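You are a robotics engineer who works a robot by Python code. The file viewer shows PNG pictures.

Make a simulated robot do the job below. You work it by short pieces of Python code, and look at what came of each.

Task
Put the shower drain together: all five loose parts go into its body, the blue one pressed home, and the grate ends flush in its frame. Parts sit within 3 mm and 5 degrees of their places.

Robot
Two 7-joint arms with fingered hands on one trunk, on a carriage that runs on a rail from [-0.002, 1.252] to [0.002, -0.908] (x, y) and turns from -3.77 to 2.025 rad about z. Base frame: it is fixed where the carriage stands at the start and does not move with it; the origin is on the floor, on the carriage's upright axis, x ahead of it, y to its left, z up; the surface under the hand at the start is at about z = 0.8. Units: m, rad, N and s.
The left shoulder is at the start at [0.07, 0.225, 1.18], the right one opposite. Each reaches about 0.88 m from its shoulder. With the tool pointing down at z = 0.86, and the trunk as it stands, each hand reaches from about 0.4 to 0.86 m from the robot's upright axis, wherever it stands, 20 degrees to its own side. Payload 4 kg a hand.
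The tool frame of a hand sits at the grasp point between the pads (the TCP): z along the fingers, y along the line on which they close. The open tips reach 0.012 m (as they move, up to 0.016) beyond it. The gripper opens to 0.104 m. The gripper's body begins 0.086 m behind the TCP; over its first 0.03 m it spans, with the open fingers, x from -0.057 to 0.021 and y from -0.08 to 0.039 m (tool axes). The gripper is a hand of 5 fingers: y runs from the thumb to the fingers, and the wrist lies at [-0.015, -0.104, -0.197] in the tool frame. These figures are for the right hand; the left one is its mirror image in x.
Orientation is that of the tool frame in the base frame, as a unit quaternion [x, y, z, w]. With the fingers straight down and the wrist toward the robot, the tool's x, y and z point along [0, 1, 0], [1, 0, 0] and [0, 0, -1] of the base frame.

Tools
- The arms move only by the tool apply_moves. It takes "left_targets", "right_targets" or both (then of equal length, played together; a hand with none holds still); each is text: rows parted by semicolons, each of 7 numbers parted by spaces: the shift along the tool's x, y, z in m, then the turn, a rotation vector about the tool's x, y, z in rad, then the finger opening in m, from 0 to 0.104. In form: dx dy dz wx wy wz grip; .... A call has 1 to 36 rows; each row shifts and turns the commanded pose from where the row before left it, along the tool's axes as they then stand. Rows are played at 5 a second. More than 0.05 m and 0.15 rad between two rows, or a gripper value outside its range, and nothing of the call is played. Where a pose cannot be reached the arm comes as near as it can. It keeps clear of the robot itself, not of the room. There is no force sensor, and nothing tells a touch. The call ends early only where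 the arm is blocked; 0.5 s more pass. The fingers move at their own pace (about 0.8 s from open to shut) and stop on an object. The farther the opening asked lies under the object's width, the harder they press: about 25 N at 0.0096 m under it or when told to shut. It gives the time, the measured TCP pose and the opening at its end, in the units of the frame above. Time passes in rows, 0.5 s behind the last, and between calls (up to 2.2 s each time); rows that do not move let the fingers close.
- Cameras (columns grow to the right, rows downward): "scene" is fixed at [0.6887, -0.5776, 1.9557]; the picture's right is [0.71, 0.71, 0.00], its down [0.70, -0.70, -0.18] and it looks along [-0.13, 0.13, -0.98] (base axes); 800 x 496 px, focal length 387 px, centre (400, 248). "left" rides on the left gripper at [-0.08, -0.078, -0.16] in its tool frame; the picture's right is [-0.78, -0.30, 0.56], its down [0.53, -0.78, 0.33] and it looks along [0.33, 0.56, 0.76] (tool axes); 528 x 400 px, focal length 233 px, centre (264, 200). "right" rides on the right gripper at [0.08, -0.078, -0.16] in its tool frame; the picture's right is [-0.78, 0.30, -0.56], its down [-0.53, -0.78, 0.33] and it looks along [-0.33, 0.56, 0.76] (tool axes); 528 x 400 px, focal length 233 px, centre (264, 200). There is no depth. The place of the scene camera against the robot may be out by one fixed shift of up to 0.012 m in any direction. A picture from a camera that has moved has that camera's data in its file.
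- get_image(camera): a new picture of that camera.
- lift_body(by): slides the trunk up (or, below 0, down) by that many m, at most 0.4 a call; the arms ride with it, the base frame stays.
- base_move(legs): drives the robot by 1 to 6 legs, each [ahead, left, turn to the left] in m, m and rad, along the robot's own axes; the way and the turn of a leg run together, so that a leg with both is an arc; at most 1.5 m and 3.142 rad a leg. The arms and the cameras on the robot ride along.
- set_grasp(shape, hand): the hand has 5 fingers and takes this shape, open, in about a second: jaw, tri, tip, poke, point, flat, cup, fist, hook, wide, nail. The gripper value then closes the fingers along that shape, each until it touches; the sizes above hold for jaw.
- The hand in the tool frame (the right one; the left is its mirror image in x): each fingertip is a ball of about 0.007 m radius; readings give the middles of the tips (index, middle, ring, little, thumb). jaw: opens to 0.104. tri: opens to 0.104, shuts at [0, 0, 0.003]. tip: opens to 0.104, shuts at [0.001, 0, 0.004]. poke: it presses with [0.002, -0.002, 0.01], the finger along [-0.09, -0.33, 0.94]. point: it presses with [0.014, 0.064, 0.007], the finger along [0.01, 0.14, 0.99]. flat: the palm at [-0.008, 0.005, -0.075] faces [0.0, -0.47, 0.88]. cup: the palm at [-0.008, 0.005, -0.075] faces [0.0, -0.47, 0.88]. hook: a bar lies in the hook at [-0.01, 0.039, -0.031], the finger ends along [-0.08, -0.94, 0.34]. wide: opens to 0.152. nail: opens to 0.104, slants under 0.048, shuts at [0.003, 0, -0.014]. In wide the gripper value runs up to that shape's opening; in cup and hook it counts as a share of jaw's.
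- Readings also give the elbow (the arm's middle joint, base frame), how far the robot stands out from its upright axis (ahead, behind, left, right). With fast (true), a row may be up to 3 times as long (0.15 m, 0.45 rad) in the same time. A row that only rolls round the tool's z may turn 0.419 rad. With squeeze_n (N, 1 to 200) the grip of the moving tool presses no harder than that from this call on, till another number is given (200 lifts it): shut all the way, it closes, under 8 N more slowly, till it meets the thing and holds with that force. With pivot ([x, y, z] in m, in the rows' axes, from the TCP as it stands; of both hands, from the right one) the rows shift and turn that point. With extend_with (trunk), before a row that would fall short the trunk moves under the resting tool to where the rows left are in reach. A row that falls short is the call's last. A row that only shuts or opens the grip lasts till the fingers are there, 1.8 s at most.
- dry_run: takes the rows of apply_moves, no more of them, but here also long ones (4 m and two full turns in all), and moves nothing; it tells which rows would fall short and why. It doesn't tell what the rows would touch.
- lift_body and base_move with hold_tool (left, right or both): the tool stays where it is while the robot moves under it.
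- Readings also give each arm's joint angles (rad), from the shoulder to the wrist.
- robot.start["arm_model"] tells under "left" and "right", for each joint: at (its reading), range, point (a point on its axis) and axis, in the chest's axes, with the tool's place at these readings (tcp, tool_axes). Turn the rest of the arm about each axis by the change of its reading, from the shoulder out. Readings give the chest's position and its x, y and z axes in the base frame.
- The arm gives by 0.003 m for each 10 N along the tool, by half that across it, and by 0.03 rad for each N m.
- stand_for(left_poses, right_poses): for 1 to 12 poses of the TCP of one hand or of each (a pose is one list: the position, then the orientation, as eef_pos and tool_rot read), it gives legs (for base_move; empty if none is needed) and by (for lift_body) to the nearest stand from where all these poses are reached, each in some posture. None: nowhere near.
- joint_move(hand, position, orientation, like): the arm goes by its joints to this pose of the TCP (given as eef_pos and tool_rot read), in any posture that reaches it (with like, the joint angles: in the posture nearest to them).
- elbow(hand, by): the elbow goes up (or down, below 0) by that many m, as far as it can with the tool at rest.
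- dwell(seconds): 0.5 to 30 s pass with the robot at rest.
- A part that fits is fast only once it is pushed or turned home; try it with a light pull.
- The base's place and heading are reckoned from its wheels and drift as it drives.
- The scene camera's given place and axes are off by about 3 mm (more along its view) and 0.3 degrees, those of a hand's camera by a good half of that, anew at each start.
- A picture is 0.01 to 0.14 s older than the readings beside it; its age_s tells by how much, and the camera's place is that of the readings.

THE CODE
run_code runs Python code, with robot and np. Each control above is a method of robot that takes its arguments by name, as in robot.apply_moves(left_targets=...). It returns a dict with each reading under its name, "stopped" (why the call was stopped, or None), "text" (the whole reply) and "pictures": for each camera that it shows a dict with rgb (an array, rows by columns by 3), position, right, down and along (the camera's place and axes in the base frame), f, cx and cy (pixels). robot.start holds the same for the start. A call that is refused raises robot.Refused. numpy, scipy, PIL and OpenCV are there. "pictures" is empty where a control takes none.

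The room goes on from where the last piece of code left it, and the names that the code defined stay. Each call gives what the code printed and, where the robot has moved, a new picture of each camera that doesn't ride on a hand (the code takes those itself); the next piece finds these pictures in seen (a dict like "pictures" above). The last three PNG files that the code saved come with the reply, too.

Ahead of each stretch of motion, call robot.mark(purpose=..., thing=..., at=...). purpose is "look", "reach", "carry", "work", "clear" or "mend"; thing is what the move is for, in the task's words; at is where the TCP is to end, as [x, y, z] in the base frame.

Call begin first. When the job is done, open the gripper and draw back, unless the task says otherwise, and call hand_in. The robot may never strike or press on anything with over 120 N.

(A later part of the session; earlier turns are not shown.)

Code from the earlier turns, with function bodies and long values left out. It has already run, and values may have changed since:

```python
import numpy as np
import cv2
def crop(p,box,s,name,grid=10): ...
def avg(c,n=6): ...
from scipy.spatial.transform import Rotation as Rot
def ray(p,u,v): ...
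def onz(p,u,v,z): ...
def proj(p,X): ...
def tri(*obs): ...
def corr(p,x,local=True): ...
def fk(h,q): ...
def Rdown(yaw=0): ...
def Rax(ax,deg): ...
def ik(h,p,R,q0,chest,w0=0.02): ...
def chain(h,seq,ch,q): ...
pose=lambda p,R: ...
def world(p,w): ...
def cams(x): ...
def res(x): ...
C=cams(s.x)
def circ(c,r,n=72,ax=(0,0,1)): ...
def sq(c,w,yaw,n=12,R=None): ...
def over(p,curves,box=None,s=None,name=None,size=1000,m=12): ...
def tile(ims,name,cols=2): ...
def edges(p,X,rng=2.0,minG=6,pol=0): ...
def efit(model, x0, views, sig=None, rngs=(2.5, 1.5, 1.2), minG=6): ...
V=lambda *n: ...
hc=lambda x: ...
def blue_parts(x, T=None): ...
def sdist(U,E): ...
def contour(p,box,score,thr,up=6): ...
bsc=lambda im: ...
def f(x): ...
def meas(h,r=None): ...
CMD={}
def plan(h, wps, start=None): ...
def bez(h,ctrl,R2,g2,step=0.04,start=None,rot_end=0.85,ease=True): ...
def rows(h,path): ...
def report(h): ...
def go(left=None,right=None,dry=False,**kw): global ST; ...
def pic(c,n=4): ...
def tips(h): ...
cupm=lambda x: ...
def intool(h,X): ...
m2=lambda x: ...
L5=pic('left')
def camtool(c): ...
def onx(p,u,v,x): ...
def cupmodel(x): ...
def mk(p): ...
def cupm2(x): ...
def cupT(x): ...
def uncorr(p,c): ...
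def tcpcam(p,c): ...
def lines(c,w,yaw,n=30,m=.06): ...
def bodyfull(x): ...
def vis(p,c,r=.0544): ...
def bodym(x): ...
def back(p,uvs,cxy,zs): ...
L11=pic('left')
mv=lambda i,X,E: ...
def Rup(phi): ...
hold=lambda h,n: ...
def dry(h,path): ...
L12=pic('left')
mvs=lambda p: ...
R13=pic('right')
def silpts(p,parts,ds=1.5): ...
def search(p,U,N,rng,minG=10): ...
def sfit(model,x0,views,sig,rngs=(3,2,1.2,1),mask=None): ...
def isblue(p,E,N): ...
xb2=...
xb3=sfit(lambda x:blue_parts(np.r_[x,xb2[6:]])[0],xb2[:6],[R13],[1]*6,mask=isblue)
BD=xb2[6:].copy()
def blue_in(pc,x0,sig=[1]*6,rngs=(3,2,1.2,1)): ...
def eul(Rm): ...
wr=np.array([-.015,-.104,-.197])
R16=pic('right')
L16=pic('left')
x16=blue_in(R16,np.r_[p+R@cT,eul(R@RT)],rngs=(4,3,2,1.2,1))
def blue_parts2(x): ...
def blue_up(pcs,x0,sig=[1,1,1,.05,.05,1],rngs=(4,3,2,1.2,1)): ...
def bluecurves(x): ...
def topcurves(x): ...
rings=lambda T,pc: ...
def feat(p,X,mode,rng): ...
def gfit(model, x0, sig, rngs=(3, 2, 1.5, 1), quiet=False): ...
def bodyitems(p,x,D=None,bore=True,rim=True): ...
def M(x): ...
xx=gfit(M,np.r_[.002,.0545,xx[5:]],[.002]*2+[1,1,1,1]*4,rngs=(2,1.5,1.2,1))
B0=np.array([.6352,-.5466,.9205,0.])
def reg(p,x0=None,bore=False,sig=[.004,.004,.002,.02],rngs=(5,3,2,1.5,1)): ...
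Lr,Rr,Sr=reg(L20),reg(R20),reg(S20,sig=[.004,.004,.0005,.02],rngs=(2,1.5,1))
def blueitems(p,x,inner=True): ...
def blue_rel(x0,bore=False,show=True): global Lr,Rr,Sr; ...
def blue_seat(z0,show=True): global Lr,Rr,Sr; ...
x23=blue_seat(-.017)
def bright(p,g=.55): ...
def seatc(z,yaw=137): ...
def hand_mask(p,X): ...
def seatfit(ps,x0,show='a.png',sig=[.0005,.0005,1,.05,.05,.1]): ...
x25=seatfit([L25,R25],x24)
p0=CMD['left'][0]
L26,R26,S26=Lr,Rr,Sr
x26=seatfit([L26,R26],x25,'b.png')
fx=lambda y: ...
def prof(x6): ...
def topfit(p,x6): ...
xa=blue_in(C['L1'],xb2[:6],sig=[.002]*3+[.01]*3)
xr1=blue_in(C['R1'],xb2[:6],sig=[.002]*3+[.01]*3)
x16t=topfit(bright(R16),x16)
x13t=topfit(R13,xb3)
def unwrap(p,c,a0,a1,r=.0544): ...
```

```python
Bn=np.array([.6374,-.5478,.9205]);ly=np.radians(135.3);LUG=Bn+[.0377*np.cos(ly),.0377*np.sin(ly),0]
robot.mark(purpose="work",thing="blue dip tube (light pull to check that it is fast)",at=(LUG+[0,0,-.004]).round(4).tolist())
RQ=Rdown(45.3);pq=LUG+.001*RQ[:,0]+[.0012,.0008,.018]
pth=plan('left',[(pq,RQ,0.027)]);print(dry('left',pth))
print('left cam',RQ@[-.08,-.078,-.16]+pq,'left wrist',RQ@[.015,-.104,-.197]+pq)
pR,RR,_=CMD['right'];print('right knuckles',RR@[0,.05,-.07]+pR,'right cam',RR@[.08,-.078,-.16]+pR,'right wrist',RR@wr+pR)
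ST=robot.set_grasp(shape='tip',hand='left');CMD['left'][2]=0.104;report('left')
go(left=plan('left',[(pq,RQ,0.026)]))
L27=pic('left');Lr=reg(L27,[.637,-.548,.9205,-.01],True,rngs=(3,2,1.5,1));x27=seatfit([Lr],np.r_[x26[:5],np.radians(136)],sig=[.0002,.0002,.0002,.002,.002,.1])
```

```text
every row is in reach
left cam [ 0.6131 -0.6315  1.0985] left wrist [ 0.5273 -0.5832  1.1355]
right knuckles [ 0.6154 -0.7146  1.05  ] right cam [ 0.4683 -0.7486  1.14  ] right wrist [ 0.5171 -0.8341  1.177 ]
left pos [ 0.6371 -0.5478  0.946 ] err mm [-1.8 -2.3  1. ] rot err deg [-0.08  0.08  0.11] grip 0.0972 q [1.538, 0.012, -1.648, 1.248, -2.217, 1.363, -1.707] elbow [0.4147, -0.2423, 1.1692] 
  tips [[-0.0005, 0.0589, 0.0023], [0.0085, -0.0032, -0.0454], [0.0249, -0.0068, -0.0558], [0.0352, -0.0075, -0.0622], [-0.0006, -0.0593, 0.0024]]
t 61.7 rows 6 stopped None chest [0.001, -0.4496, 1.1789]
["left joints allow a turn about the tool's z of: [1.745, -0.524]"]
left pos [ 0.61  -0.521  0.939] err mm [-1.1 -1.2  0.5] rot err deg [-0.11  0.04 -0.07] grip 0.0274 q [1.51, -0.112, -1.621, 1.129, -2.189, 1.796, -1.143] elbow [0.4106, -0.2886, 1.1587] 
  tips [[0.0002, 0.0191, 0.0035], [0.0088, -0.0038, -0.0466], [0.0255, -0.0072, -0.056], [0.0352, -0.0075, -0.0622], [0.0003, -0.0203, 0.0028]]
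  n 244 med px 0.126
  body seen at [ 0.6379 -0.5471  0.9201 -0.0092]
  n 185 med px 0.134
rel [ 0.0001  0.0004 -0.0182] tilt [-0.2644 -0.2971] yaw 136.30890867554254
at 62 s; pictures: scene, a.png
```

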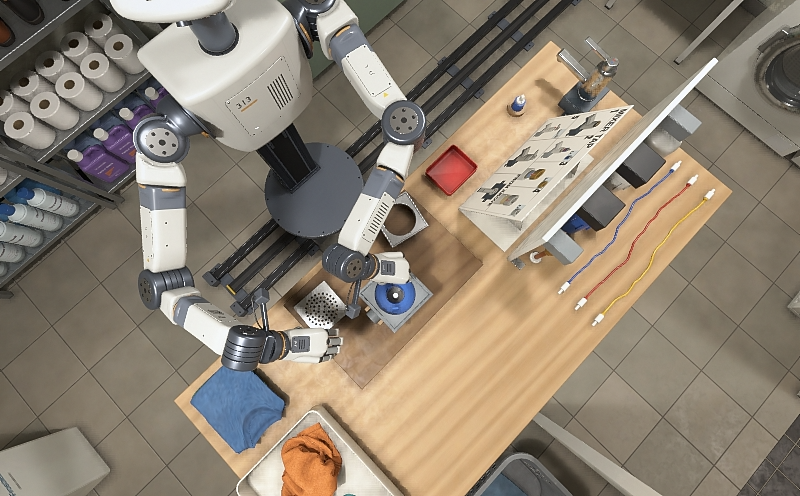

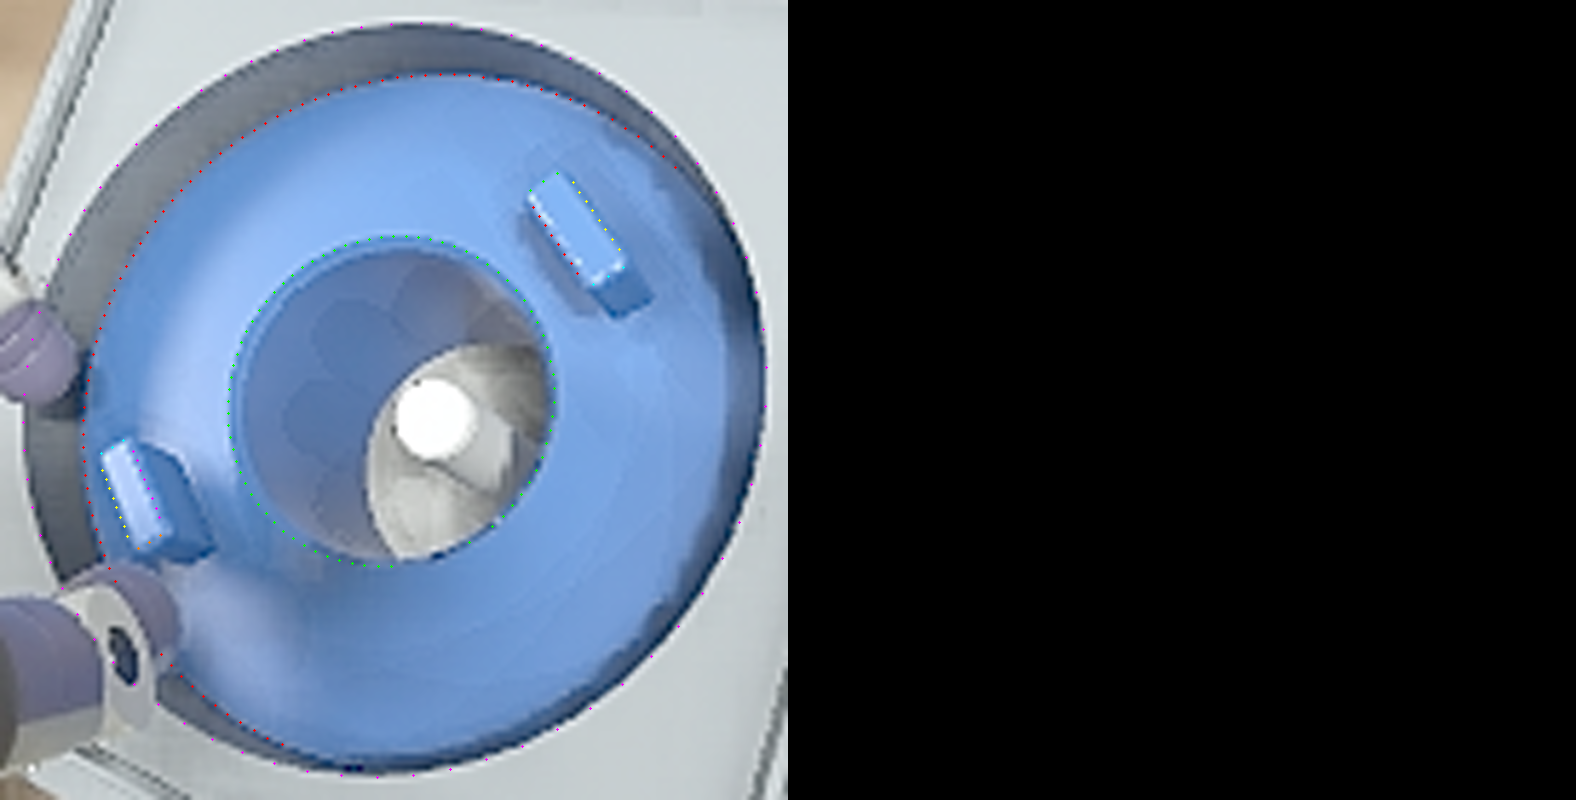

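```python
p,R=tcpcam(Lr,'left');lug=x27[:3]+[.0379*np.cos(x27[5]),.0379*np.sin(x27[5]),.0165];d=R.T@(lug-p);print('lug top in tool',d)
pg=CMD['left'][0]+CMD['left'][1]@np.array([d[0],d[1],d[2]+.0035])
Ra=pic('right')
go(left=plan('left',[(pg+[0,0,.008],None,None,1),(pg,None,None,1),(None,None,0.0,1)]),squeeze_n=7)
La=pic('left');Rb_=pic('right')
go(left=plan('left',[(pg+[0,0,.0035],None,None,2)]))
Lb=pic('left');Rc=pic('right')
for q in(Ra,Rb_,Rc):
    q2=reg(q,[.6369,-.548,.921,-.01],True,rngs=(3,2,1.5,1));seatfit([q2],x26,None)
tile([crop(q,(140,35,270,165),5,'b.png',0) for q in(Rb_,Rc)]+[crop(q,(230,130,400,300),650/170,'b.png',0) for q in(La,Lb)],'a.png')
```

```text
lug top in tool [-0.0011  0.0009  0.0215]
t 63.7 rows 3 stopped None chest [0.001, -0.4494, 1.179]
["left joints allow a turn about the tool's z of: [1.745, -0.524]"]
left pos [ 0.6111 -0.5215  0.9136] err mm [-1.4 -1.6  0.1] rot err deg [0.04 0.11 0.14] grip 0.0158 q [1.473, -0.119, -1.649, 1.103, -2.204, 1.756, -1.133] elbow [0.4072, -0.29, 1.1434] 
  tips [[-0.0009, 0.0132, 0.0039], [0.0093, -0.0037, -0.0504], [0.0245, -0.007, -0.0577], [0.0357, -0.0073, -0.064], [0.0001, -0.0143, 0.0028]]
t 64.6 rows 2 stopped None chest [0.0014, -0.4495, 1.179]
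["left joints allow a turn about the tool's z of: [1.745, -0.524]"]
left pos [ 0.6118 -0.5208  0.9161] err mm [-0.7 -0.9 -0.9] rot err deg [0.04 0.11 0.14] grip 0.0155 q [1.478, -0.119, -1.648, 1.103, -2.201, 1.759, -1.136] elbow [0.4057, -0.2914, 1.1465] 
  tips [[-0.0009, 0.0132, 0.0039], [0.0075, -0.0027, -0.0572], [0.0248, -0.0062, -0.0641], [0.0362, -0.0055, -0.0693], [0.0001, -0.0143, 0.0028]]
  n 245 med px 0.112
  body seen at [ 0.6368 -0.5476  0.9216 -0.0115]
  n 132 med px 0.112
rel [ 0.0001  0.0004 -0.0179] tilt [-0.0237 -0.4222] yaw 135.84180411647748
  n 229 med px 0.112
  body seen at [ 0.6369 -0.5477  0.9214 -0.0121]
  n 115 med px 0.113
rel [ 0.      0.0005 -0.0178] tilt [ 0.0632 -0.395 ] yaw 137.11938031262997
  n 197 med px 0.145
  body seen at [ 0.6395 -0.5468  0.92   -0.0269]
  n 119 med px 0.087
rel [-0.0007  0.0005 -0.0165] tilt [0.9312 0.6402] yaw 135.94255591176025
at 65 s; pictures: scene, b.png, a.png
```

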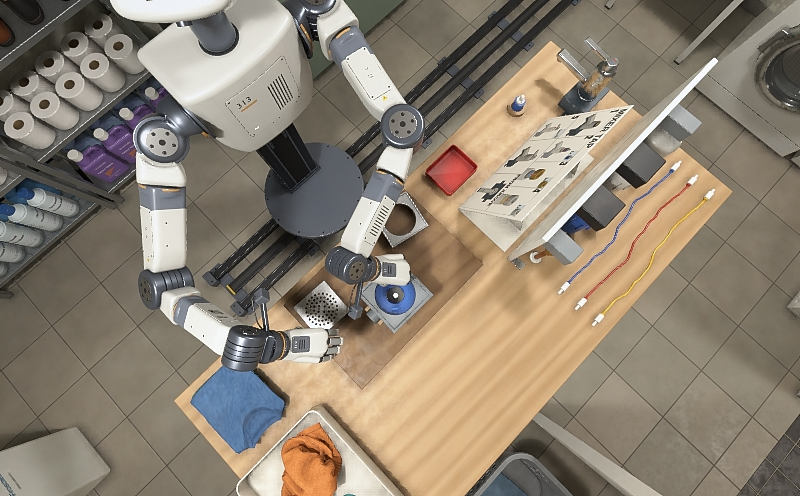

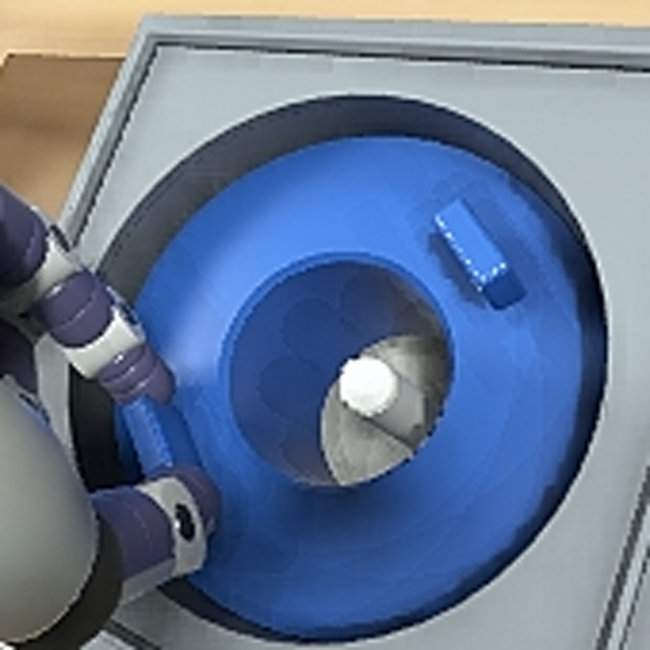

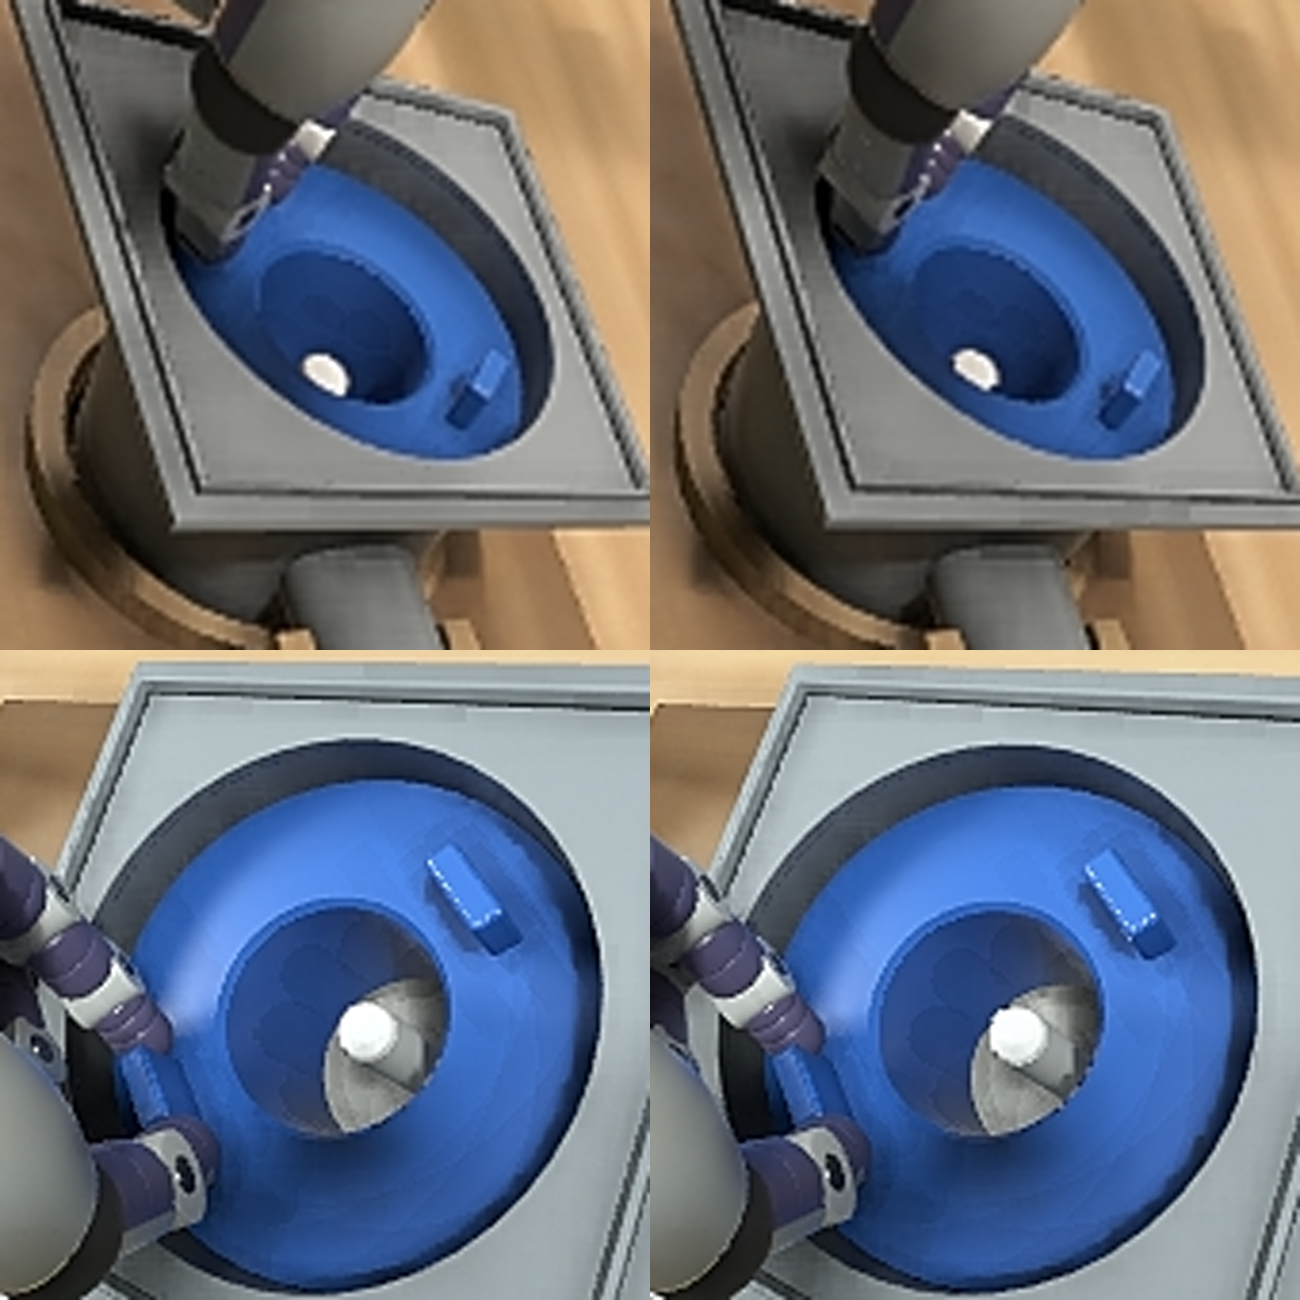

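```python
def xform(p,x):
    Rm=Rot.from_rotvec(x[3:6]).as_matrix().T;q=dict(p);q['position']=Rm@(p['position']-x[:3])+B0[:3]
    for k in('right','down','along'):q[k]=Rm@p[k]
    return q
def reg6(p,x0=[.637,-.548,.921,0,0,-.012]):
    x=gfit(lambda x:bodyitems(xform(p,x),B0,rim=False),x0,[.004,.004,.004,.03,.03,.03],rngs=(3,2,1.5,1,1),quiet=True);print('  body',x[:3],np.degrees(x[3:]).round(2));return xform(p,x)
for nm,q in(('R before',Rb_),('R pulled',Rc),('L before',La),('L pulled',Lb)):
    print(nm);seatfit([reg6(q)],x26,None,sig=[.0002,.0002,1,.05,.05,.1])
def warpdiff(a,b,box):
    x0,y0,x1,y1=box;A=a['rgb'][y0:y1,x0:x1].mean(-1);B_=b['rgb'][y0:y1,x0:x1].mean(-1);return cv2.resize(np.clip(128+(B_-A)*3,0,255).astype(np.uint8)[...,None].repeat(3,-1),None,fx=5,fy=5,interpolation=cv2.INTER_CUBIC)
tile([warpdiff(Rb_,Rc,(135,25,285,185))],'a.png',1)
```

```text
R before
  body [ 0.637  -0.5477  0.9213] [ 0.06  0.01 -0.66]
  n 115 med px 0.114
rel [ 0.0001  0.0004 -0.0178] tilt [-0.0145 -0.3881] yaw 137.16208406258093
R pulled
  body [ 0.638  -0.5479  0.9224] [ 1.07  1.02 -0.89]
  n 114 med px 0.122
rel [ 0.0001  0.0004 -0.0178] tilt [-0.2179 -0.3934] yaw 135.44575635900088
L before
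  body [ 0.6379 -0.5477  0.9198] [ 0.26  0.46 -0.45]
  n 152 med px 0.125
rel [ 0.0002  0.0004 -0.0182] tilt [-0.4467 -0.4844] yaw 136.00433323867438
L pulled
  body [ 0.6398 -0.548   0.9211] [ 1.31  1.68 -0.91]
  n 147 med px 0.125
rel [ 0.0003  0.0004 -0.0183] tilt [-0.4168 -0.3191] yaw 136.07474850315307
at 65 s; pictures: a.png
```

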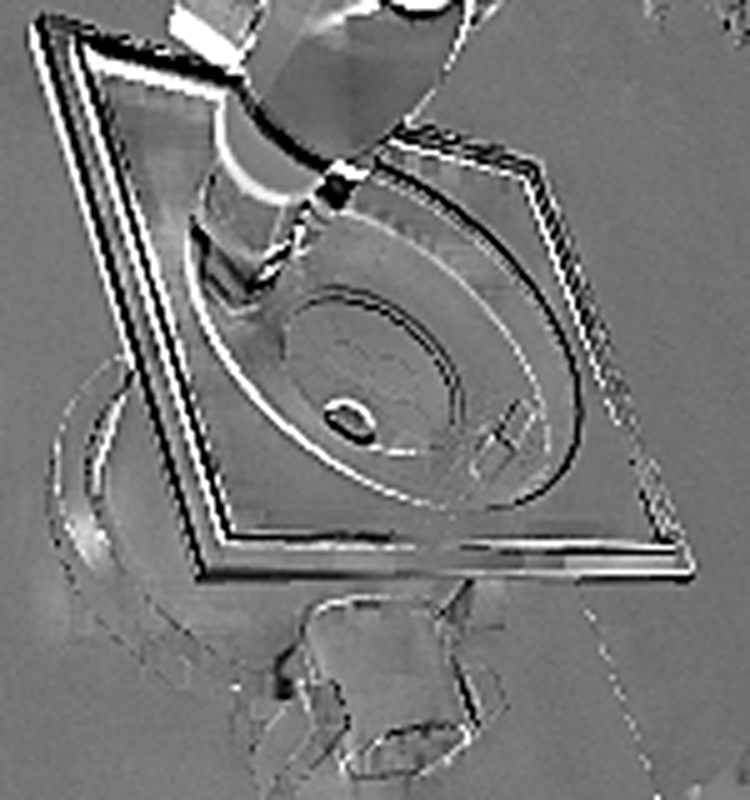

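```python
robot.mark(purpose="clear",thing="blue dip tube",at=[0.612,-0.52,0.945])
go(left=plan('left',[(pg,None,None,1),(None,None,0.025,1),(pg+[0,0,.012],None,None,1),(pg+[0,0,.032],None,None,1)]))
R28=pic('right');L28=pic('left');S28=pic('scene')
q=reg6(R28);seatfit([q],x26,None)
tile([crop(R28,(55,105,125,165),10,'b.png'),crop(L16,(425,205,495,265),10,'b.png'),crop(C['R0'],(205,228,250,270),14,'b.png')],'a.png')
```

```text
t 66.5 rows 4 stopped None chest [0.0009, -0.4494, 1.179]
["left joints allow a turn about the tool's z of: [1.745, -0.524]"]
left pos [ 0.6132 -0.5208  0.9464] err mm [ 0.7 -0.9  0.9] rot err deg [0.04 0.11 0.14] grip 0.0269 q [1.525, -0.112, -1.623, 1.121, -2.171, 1.794, -1.152] elbow [0.4072, -0.288, 1.1622] 
  tips [[-0.0001, 0.0196, 0.0047], [0.0079, -0.0026, -0.0503], [0.0249, -0.0074, -0.0546], [0.0361, -0.0082, -0.0631], [0.0004, -0.0192, 0.003]]
  body [ 0.6368 -0.5483  0.9214] [ 0.08  0.01 -0.72]
  n 149 med px 0.115
rel [ 0.0011  0.0011 -0.019 ] tilt [ 0.1641 -0.3725] yaw 137.79036467524875
at 67 s; pictures: scene, b.png, a.png
```

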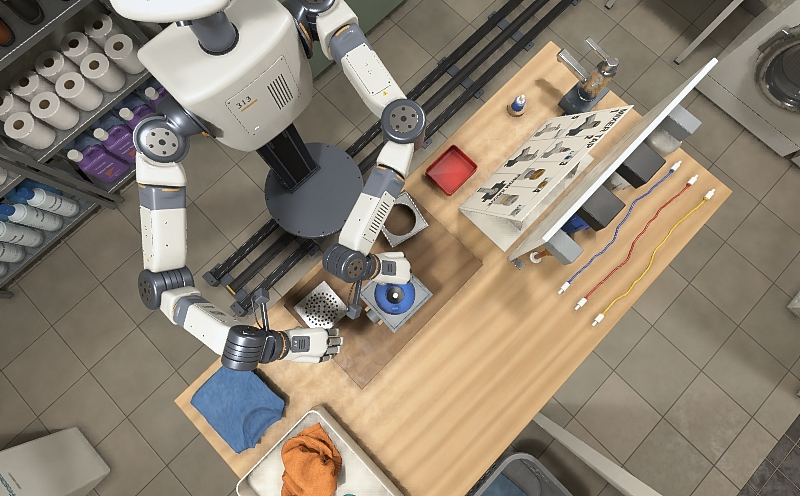

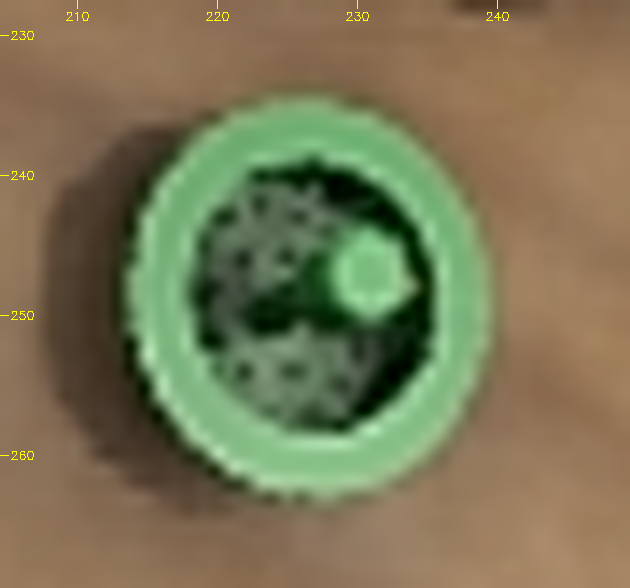

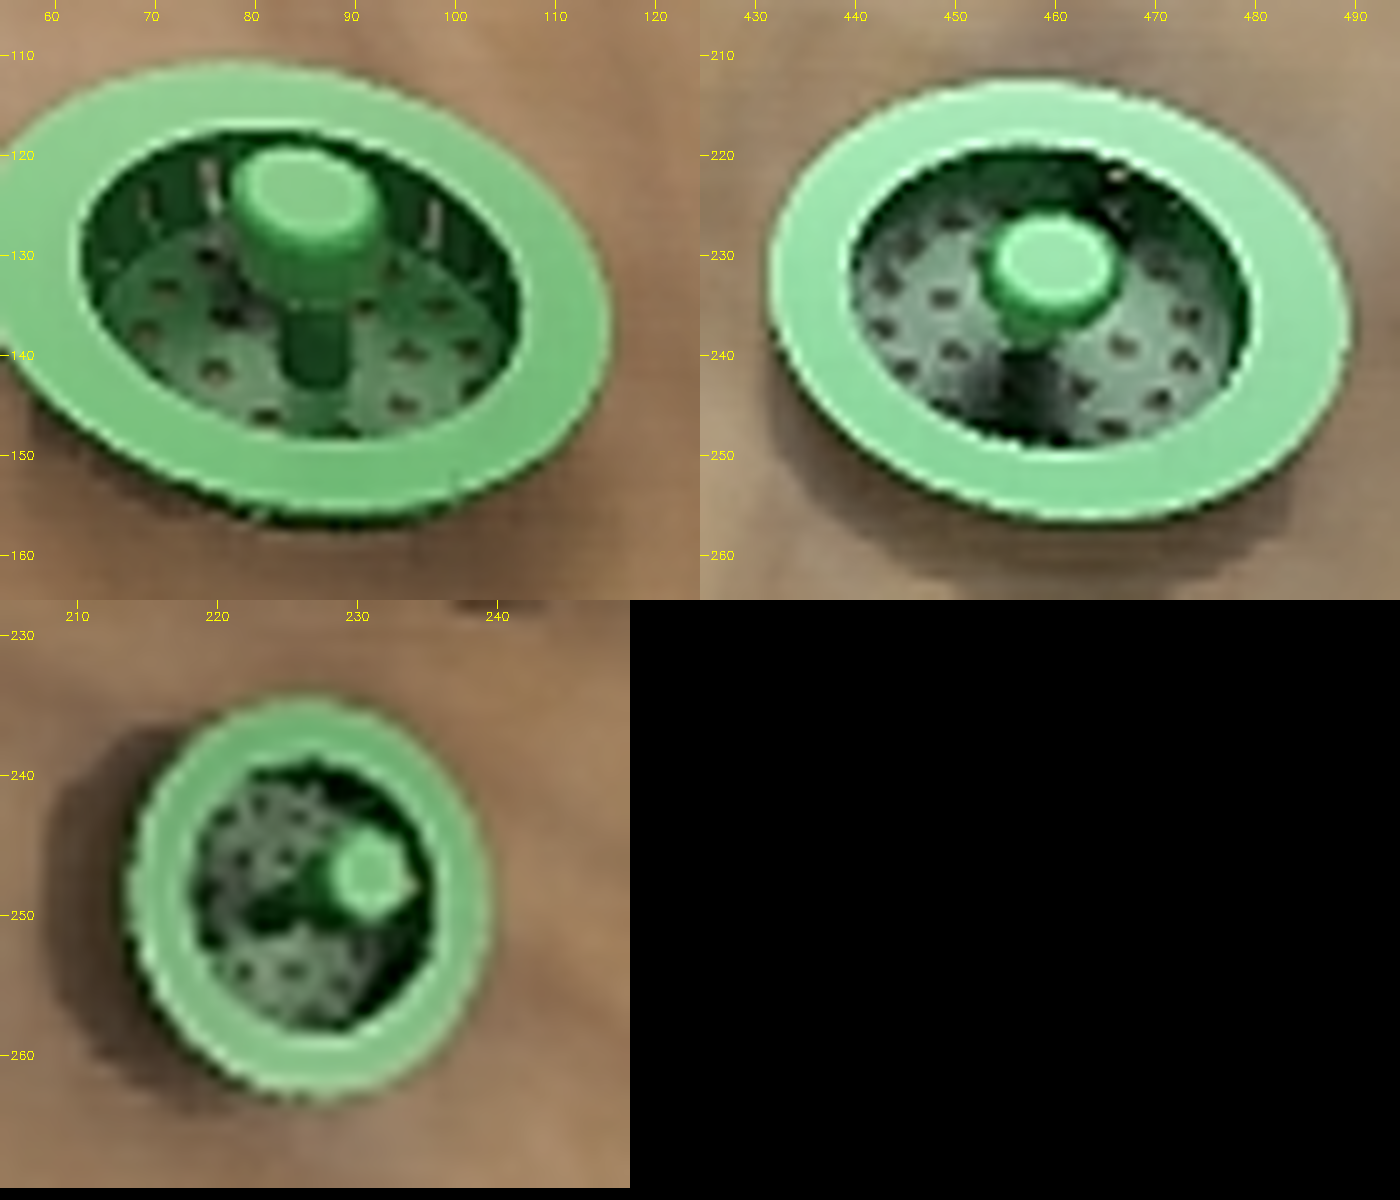

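```python
robot.mark(purpose="reach",thing="green hair strainer",at=[0.4965,-0.5602,0.854])
RGn=Rdown(-5)
pth=bez('left',[(0.53,-0.545,0.97),(0.4975,-0.5595,0.955),(0.4975,-0.5595,0.88)],RGn,0.028,step=0.035)
print(np.array([q[0] for q in pth]));t=dry('left',pth+plan('left',[((0.4975,-0.5595,0.854),None,None)],start=pth[-1]));print(t)
assert 'every row' in t
go(left=pth)
L29=pic('left');R29=pic('right')
def greenitems(p,x,knob=True):
    a=Rot.from_rotvec([x[3],x[4],0]).as_matrix()[:,2];o=[(p,circ(x[:3],.0301,100,a),'edge'),(p,circ(x[:3],.0208,80,a),'edge')]
    return o
xg=gfit(lambda x:greenitems(L29,x),[.4964,-.5602,.8382,0,0],[1,1,.0005,.001,.001],rngs=(4,3,2,1.2,1));p,R=tcpcam(L29,'left');print(xg,'rel',xg[:3]-p,'tcp err',p-CMD['left'][0])
xg2=gfit(lambda x:greenitems(L29,x),xg,[1,1,1,.001,.001],rngs=(2,1.2,1));print(xg2)
over(L29,[i[1] for i in greenitems(L29,xg)]+[circ(xg[:3]+[0,0,.019],.0065,30),circ(xg[:3]+[0,0,.005],.007,30)]+rings(np.array(ST['left_fingertips'])[[0,4]]@R.T+p,L29),name='a.png',size=850)
```

```text
[[ 0.6035 -0.5226  0.9481]
 [ 0.5854 -0.5283  0.9525]
 [ 0.5672 -0.5342  0.9555]
 [ 0.5488 -0.5404  0.9563]
 [ 0.5308 -0.5467  0.953 ]
 [ 0.5151 -0.5525  0.9434]
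 [ 0.5048 -0.5565  0.9276]
 [ 0.4996 -0.5586  0.909 ]
 [ 0.4977 -0.5594  0.8897]
 [ 0.4975 -0.5595  0.88  ]]
every row is in reach
t 69.0 rows 10 stopped None chest [0.0005, -0.4493, 1.1841]
["left joints allow a turn about the tool's z of: [1.222, -1.745]"]
left pos [ 0.4952 -0.5598  0.8814] err mm [-2.3 -0.3  1.4] rot err deg [-0.15  0.17  0.06] grip 0.0286 q [1.454, 0.079, -1.768, 1.733, -2.37, 1.445, -1.433] elbow [0.4084, -0.2213, 1.1401] 
  tips [[-0.0005, 0.0215, 0.0048], [0.0092, -0.0033, -0.047], [0.0249, -0.0074, -0.0546], [0.0357, -0.009, -0.062], [0.0, -0.0216, 0.0039]]
  n 173 med px 0.125
[ 0.4957 -0.5601  0.8377  0.      0.    ] rel [ 0.0013 -0.0004 -0.0439] tcp err [-0.0031 -0.0002  0.0016]
  n 172 med px 0.124
[ 0.4957 -0.5601  0.8376  0.     -0.    ]
at 69 s; pictures: scene, a.png
```

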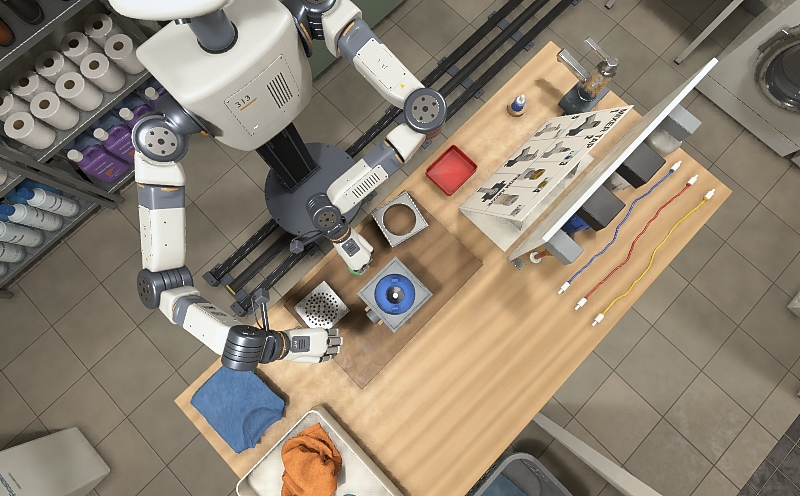

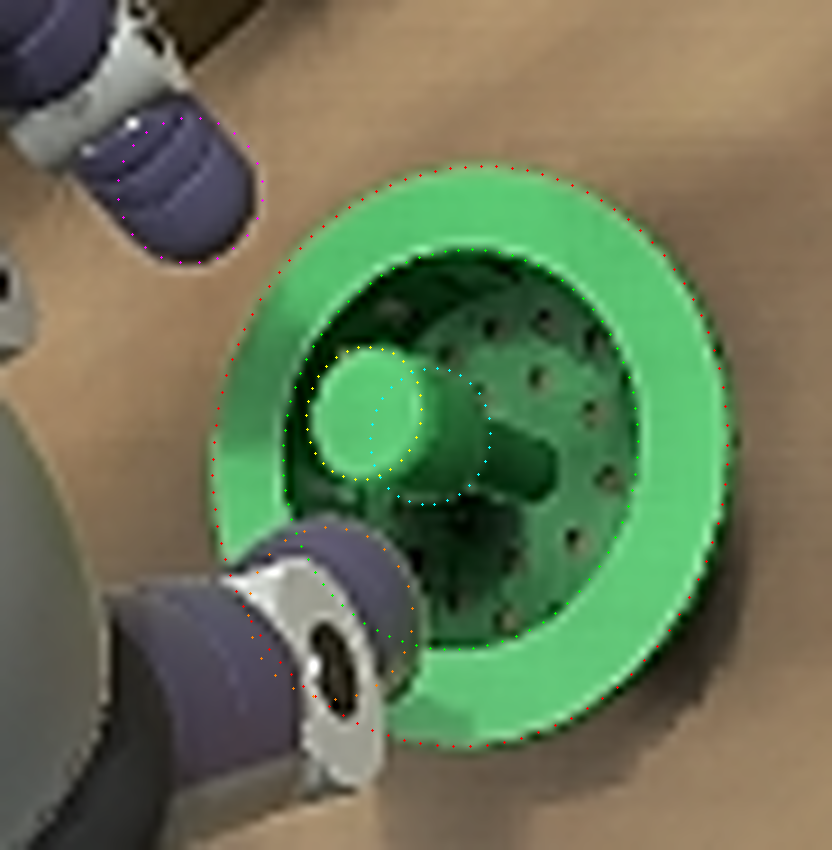

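```python
pg=CMD['left'][0]+[.0012,-.0002,-.0287]
go(left=plan('left',[(pg+[0,0,.010],None,None,1),(pg,None,None,1),(None,None,0.0,1)]),squeeze_n=4)
robot.mark(purpose="carry",thing="green hair strainer",at=[0.6374,-0.5478,0.921])
go(left=plan('left',[(pg+[0,0,.014],None,None,2)]))
L30=pic('left');p,R=tcpcam(L30,'left')
def greenK(p,x):
    a=Rot.from_rotvec([x[3],x[4],0]).as_matrix()[:,2];return greenitems(p,x)+[(p,circ(x[:3]+a*.019,.0062,30,a),'edge')]
xg=gfit(lambda x:greenK(L30,x),np.r_[p+[0,0,-.015],0,0],[1,1,1,.1,.1],rngs=(4,3,2,1.2,1));print(xg,'rel',xg[:3]-p,np.degrees(xg[3:]))
over(L30,[i[1] for i in greenK(L30,xg)],name='a.png',size=850,m=20)
```

```text
t 71.3 rows 3 stopped None chest [0.0005, -0.4493, 1.1841]
["left joints allow a turn about the tool's z of: [1.047, -1.571]"]
left pos [ 0.4974 -0.5598  0.8534] err mm [-1.3 -0.1  2.1] rot err deg [0.01 0.16 0.22] grip 0.0102 q [1.41, 0.072, -1.81, 1.698, -2.419, 1.405, -1.415] elbow [0.4081, -0.2254, 1.1261] 
  tips [[-0.0011, 0.0088, 0.0034], [0.0081, -0.0027, -0.0521], [0.0256, -0.0068, -0.0595], [0.0366, -0.0082, -0.0662], [0.0006, -0.0149, 0.0032]]
t 72.2 rows 2 stopped None chest [0.0005, -0.4493, 1.1841]
["left joints allow a turn about the tool's z of: [1.222, -1.571]"]
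left pos [ 0.4975 -0.5614  0.8672] err mm [-1.2 -1.7  1.9] rot err deg [0.01 0.16 0.22] grip 0.0101 q [1.435, 0.073, -1.789, 1.71, -2.391, 1.421, -1.426] elbow [0.4103, -0.2241, 1.1327] 
  tips [[-0.0011, 0.0088, 0.0034], [0.008, -0.0025, -0.0548], [0.0249, -0.0054, -0.0637], [0.0367, -0.0074, -0.0678], [0.0006, -0.0149, 0.0032]]
  n 169 med px 0.146
[ 0.4946 -0.5613  0.853  -0.0016  0.0054] rel [-0.0028 -0.0008 -0.016 ] [-0.0894  0.3092]
at 72 s; pictures: scene, a.png
```

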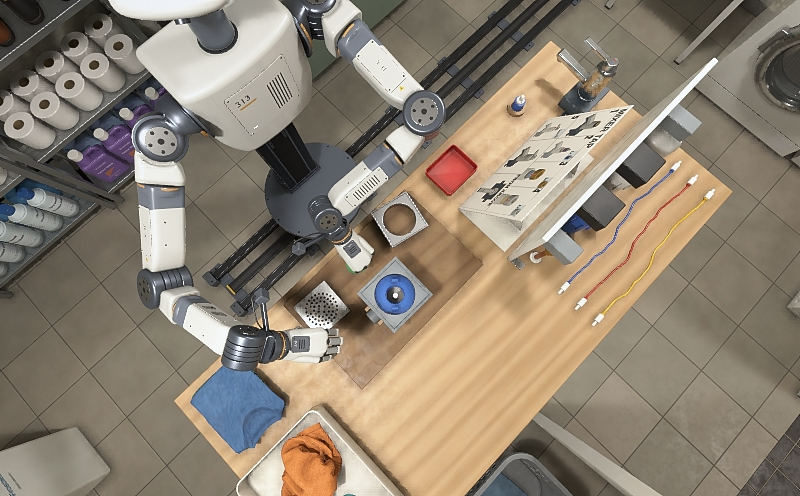

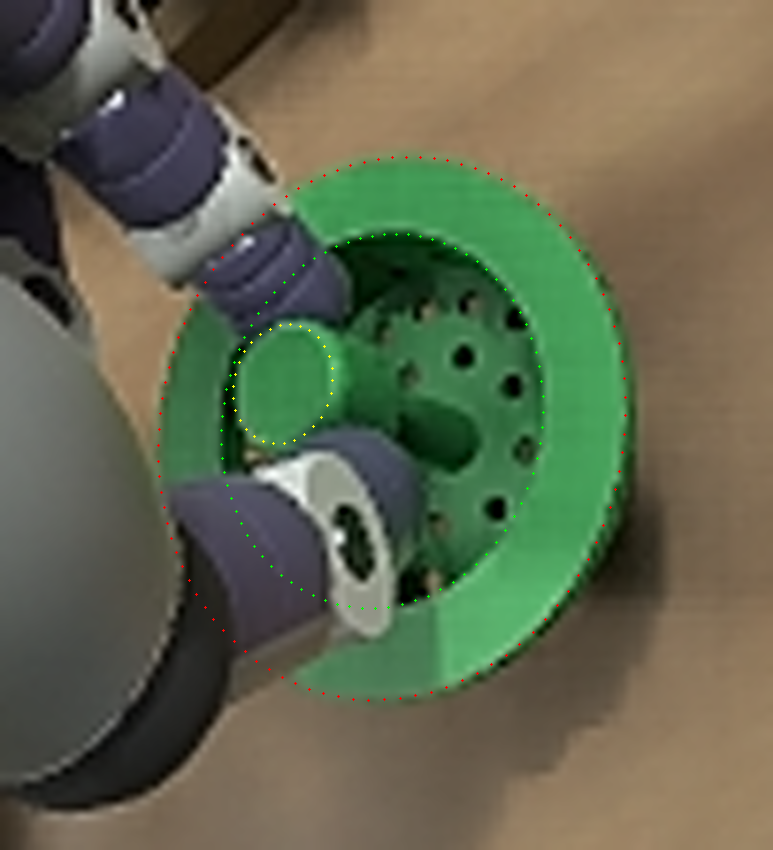

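```python
p0=CMD['left'][0];tg=np.array([.6372+.0028+.0015,-.548+.0008+.001,0.942])
pth=bez('left',[p0+[0,0,.10],(0.52,-0.556,1.02),(tg[0],tg[1],1.0),tg],None,None,step=0.026);print(np.array([q[0] for q in pth]))
go(left=pth)
def green_rel(z0):
    L,Rr_=pic('left'),pic('right');Lr,Rr=reg(L,[.637,-.548,.9205,-.012],True,rngs=(4,3,2,1.5,1)),reg(Rr_,[.637,-.548,.921,-.012],True,rngs=(3,2,1.5,1))
    p,R=tcpcam(Lr,'left');x0=np.r_[p+[-.0028,-.0008,-.016],0,0] if z0 is None else np.r_[B0[:2],B0[2]+z0,0,0]
    x=gfit(lambda x:greenK(Lr,x)+greenK(Rr,x),x0,[1,1,1,.1,.1],rngs=(4,3,2,1.2,1));print('rel',x[:3]-B0[:3],np.degrees(x[3:]),'in hand',x[:3]-p)
    tile([over(q,[i[1] for i in greenK(q,x)]+[circ(B0[:3],.0544)],size=750) for q in(Lr,Rr)],'a.png');return x
xg=green_rel(None)
```

```text
[[ 0.4988 -0.5597  0.8782]
 [ 0.5004 -0.5595  0.9038]
 [ 0.5047 -0.5589  0.9292]
 [ 0.5135 -0.5579  0.9533]
 [ 0.5289 -0.5563  0.9736]
 [ 0.5508 -0.5541  0.9866]
 [ 0.576  -0.5518  0.9906]
 [ 0.6012 -0.5496  0.9865]
 [ 0.6238 -0.5477  0.9747]
 [ 0.6392 -0.5464  0.9546]
 [ 0.6415 -0.5462  0.942 ]]
t 74.7 rows 11 stopped None chest [0.0009, -0.4488, 1.1881]
["left joints allow a turn about the tool's z of: [0.698, -1.047]"]
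left pos [ 0.6415 -0.5493  0.941 ] err mm [ 0.  -3.1 -1. ] rot err deg [0.01 0.32 0.22] grip 0.0101 q [1.522, 0.054, -1.653, 1.265, -2.204, 1.243, -1.868] elbow [0.4115, -0.2317, 1.171] 
  tips [[-0.0011, 0.0088, 0.0034], [0.008, -0.0025, -0.0548], [0.0249, -0.0054, -0.0637], [0.0367, -0.0074, -0.0678], [0.0006, -0.0149, 0.0032]]
  n 215 med px 0.115
  body seen at [ 0.6373 -0.5481  0.9212 -0.0109]
  n 234 med px 0.123
  body seen at [ 0.6367 -0.5484  0.9215 -0.0141]
  n 346 med px 0.126
rel [ 0.0011 -0.0012  0.007 ] [-0.2328  0.5558] in hand [-0.0033 -0.0014 -0.0145]
at 75 s; pictures: scene, a.png
```

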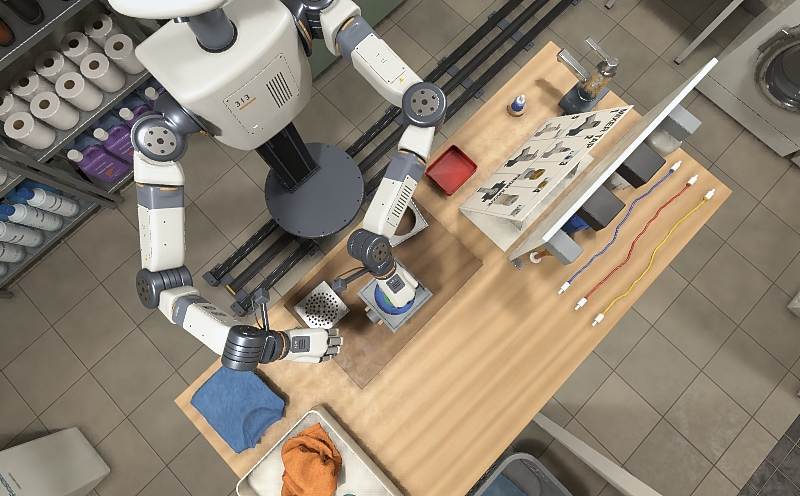

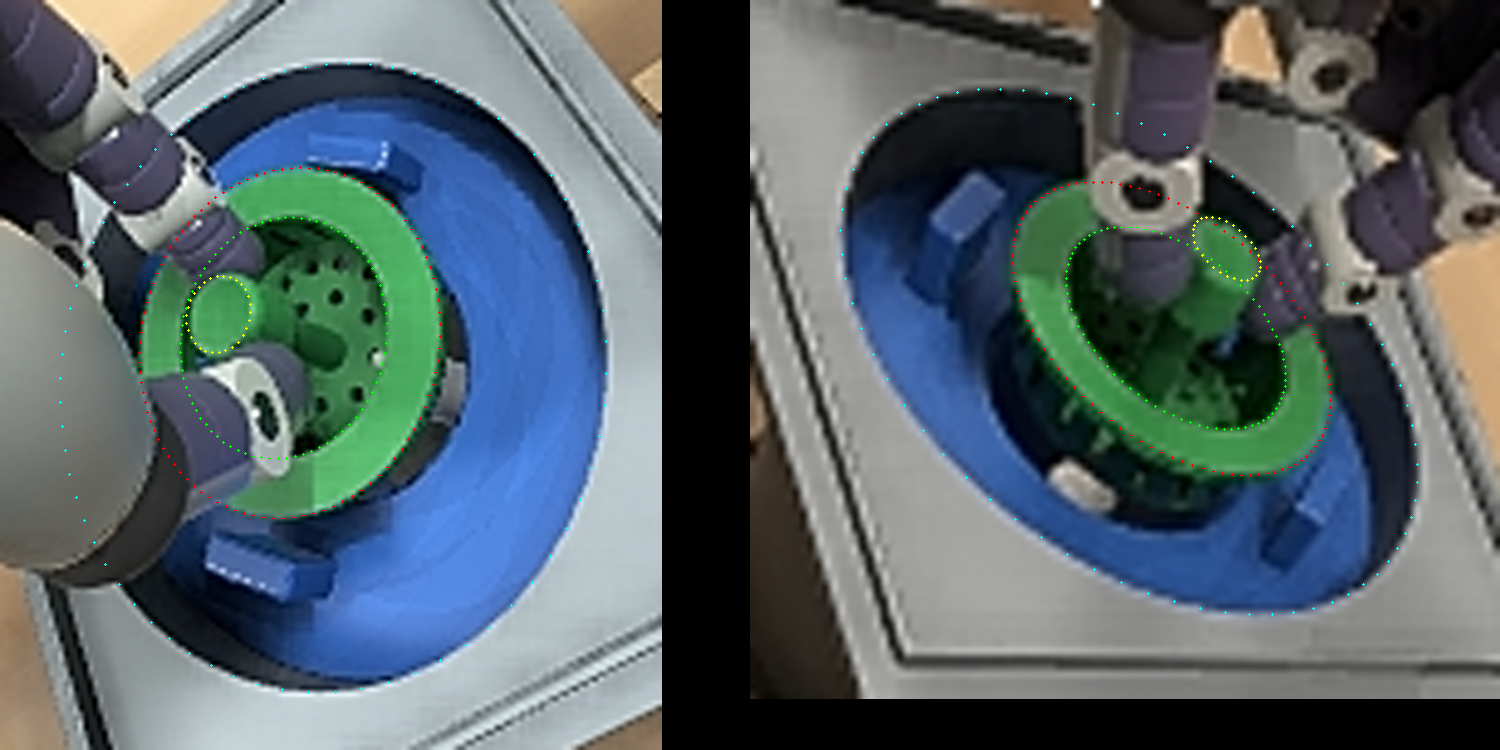

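```python
p0=CMD['left'][0]+[-.0011,.0013,0]
go(left=plan('left',[(p0+[0,0,-.005],None,None,1),(p0+[0,0,-.0228],None,None,4)]))
xg=green_rel(-.0155)
```

```text
t 75.9 rows 5 stopped None chest [0.0002, -0.4494, 1.1797]
["left joints allow a turn about the tool's z of: [0.698, -1.047]"]
left pos [ 0.6382 -0.5462  0.9203] err mm [-2.2 -1.3  1.1] rot err deg [-0.08  0.08  0.22] grip 0.01 q [1.503, 0.061, -1.669, 1.279, -2.227, 1.225, -1.845] elbow [0.4095, -0.2303, 1.1546] 
  tips [[-0.0011, 0.0088, 0.0034], [0.008, -0.0025, -0.0548], [0.0249, -0.0054, -0.0637], [0.0367, -0.0074, -0.0678], [0.0006, -0.0149, 0.0032]]
  n 202 med px 0.126
  body seen at [ 0.6364 -0.5481  0.9217 -0.013 ]
  n 224 med px 0.12
  body seen at [ 0.6367 -0.5483  0.9214 -0.0142]
  n 326 med px 0.131
rel [-0.0008  0.0007 -0.0146] [-1.6889 -0.2478] in hand [-0.0027 -0.0015 -0.015 ]
at 76 s; pictures: scene, a.png
```

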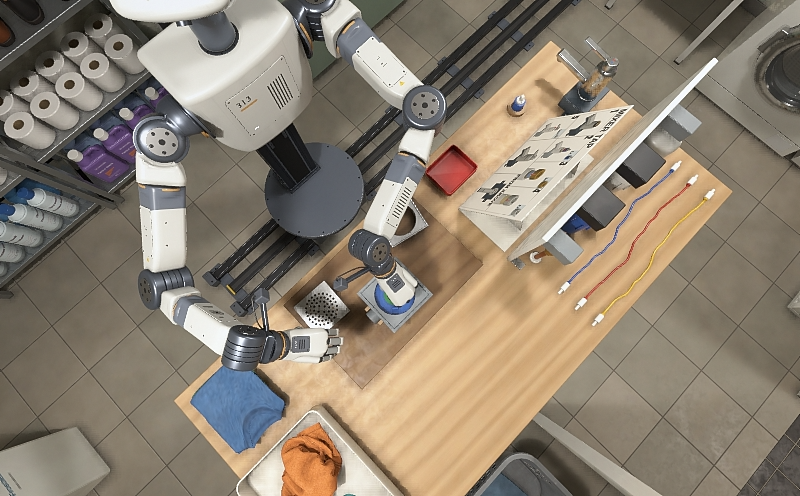

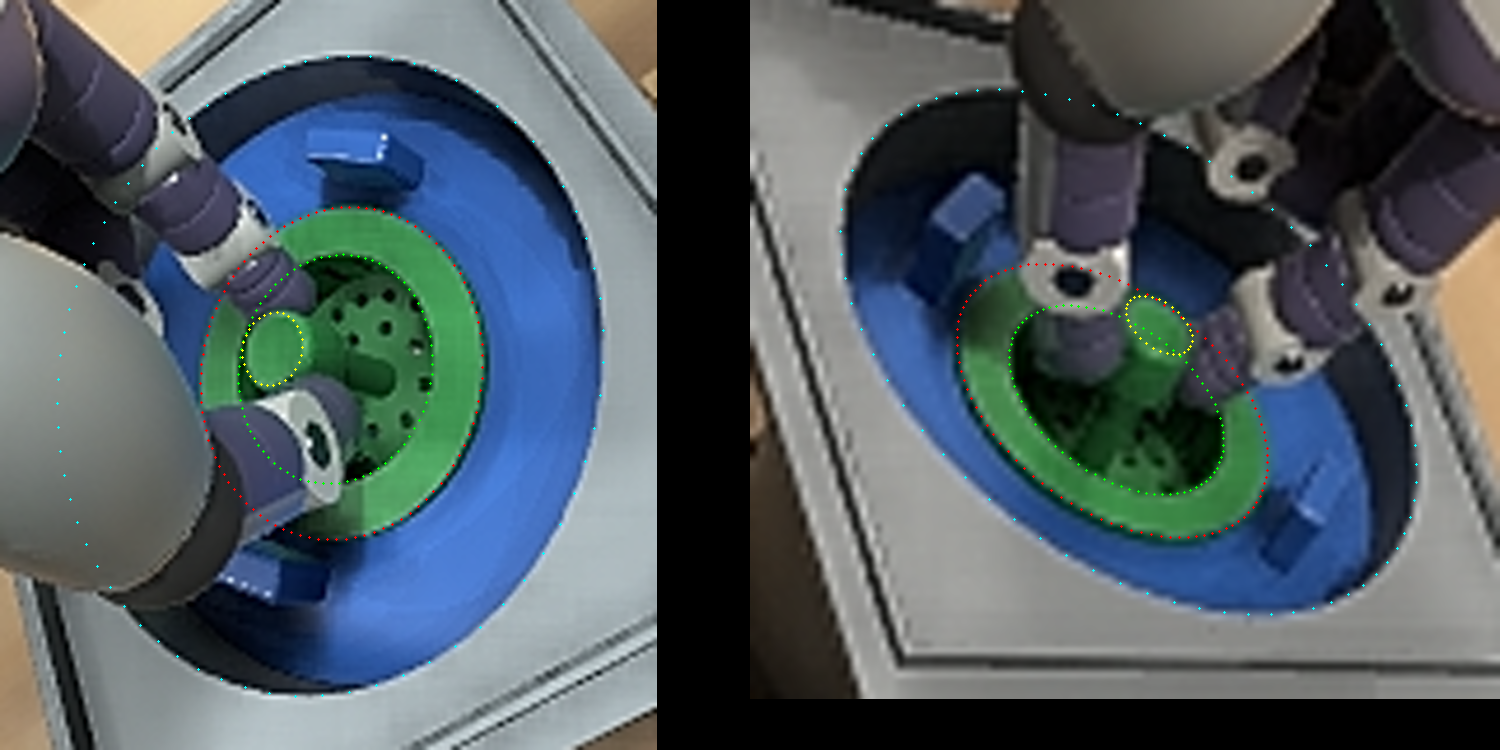

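```python
robot.mark(purpose="clear",thing="green hair strainer",at=[0.53,-0.425,0.96])
p0=CMD['left'][0]
l1=plan('left',[(p0+[0,0,-.0007],None,0.026,1),(None,None,None,1),(p0+[0,0,.02],None,None,1)])
FY=-12.65;RF=Rdown(FY)
l2=bez('left',[p0+[-.005,.005,.06],(0.58,-0.48,0.985),(0.53,-0.425,0.96)],RF,0.10,start=l1[-1])
go(left=l1+l2)
xg=green_rel(-.016)
robot.mark(purpose="reach",thing="frame",at=[0.487,-0.381,0.84])
ST=robot.set_grasp(shape='wide',hand='left');CMD['left'][2]=0.152;report('left')
L31=pic('left');crop(L31,(0,0,528,400),2,'l.png',50)
```

```text
t 78.8 rows 9 stopped None chest [0.0003, -0.4494, 1.1797]
["left joints allow a turn about the tool's z of: [0.873, -5.411]"]
left pos [ 0.5289 -0.4264  0.9586] err mm [-1.1 -1.4 -1.4] rot err deg [0.   0.   0.31] grip 0.0961 q [1.585, 0.529, -1.658, 1.986, -2.224, 1.319, -1.778] elbow [0.3786, -0.0753, 1.1831] 
  tips [[-0.0003, 0.0561, 0.0028], [0.0094, -0.0042, -0.0466], [0.0248, -0.0077, -0.0554], [0.0353, -0.0078, -0.062], [-0.0005, -0.0575, 0.0028]]
  n 282 med px 0.13
  body seen at [ 0.6364 -0.5482  0.9192 -0.0185]
  n 266 med px 0.116
  body seen at [ 0.6367 -0.5482  0.9213 -0.0147]
  n 382 med px 0.12
rel [-0.0006  0.0006 -0.0154] [0.0027 0.2995] in hand [ 0.1092 -0.118  -0.0565]
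left pos [ 0.529  -0.4267  0.9586] err mm [-1.  -1.7 -1.4] rot err deg [0.18 0.14 0.31] grip 0.1493 q [1.585, 0.525, -1.658, 1.984, -2.22, 1.319, -1.782] elbow [0.3812, -0.0751, 1.1833] 
  tips [[-0.0057, 0.0821, -0.0134], [0.0106, 0.0782, -0.0093], [0.0298, 0.0773, -0.0124], [0.0459, 0.0722, -0.0308], [-0.0002, -0.0831, -0.0147]]
at 80 s; pictures: scene, a.png, l.png
```

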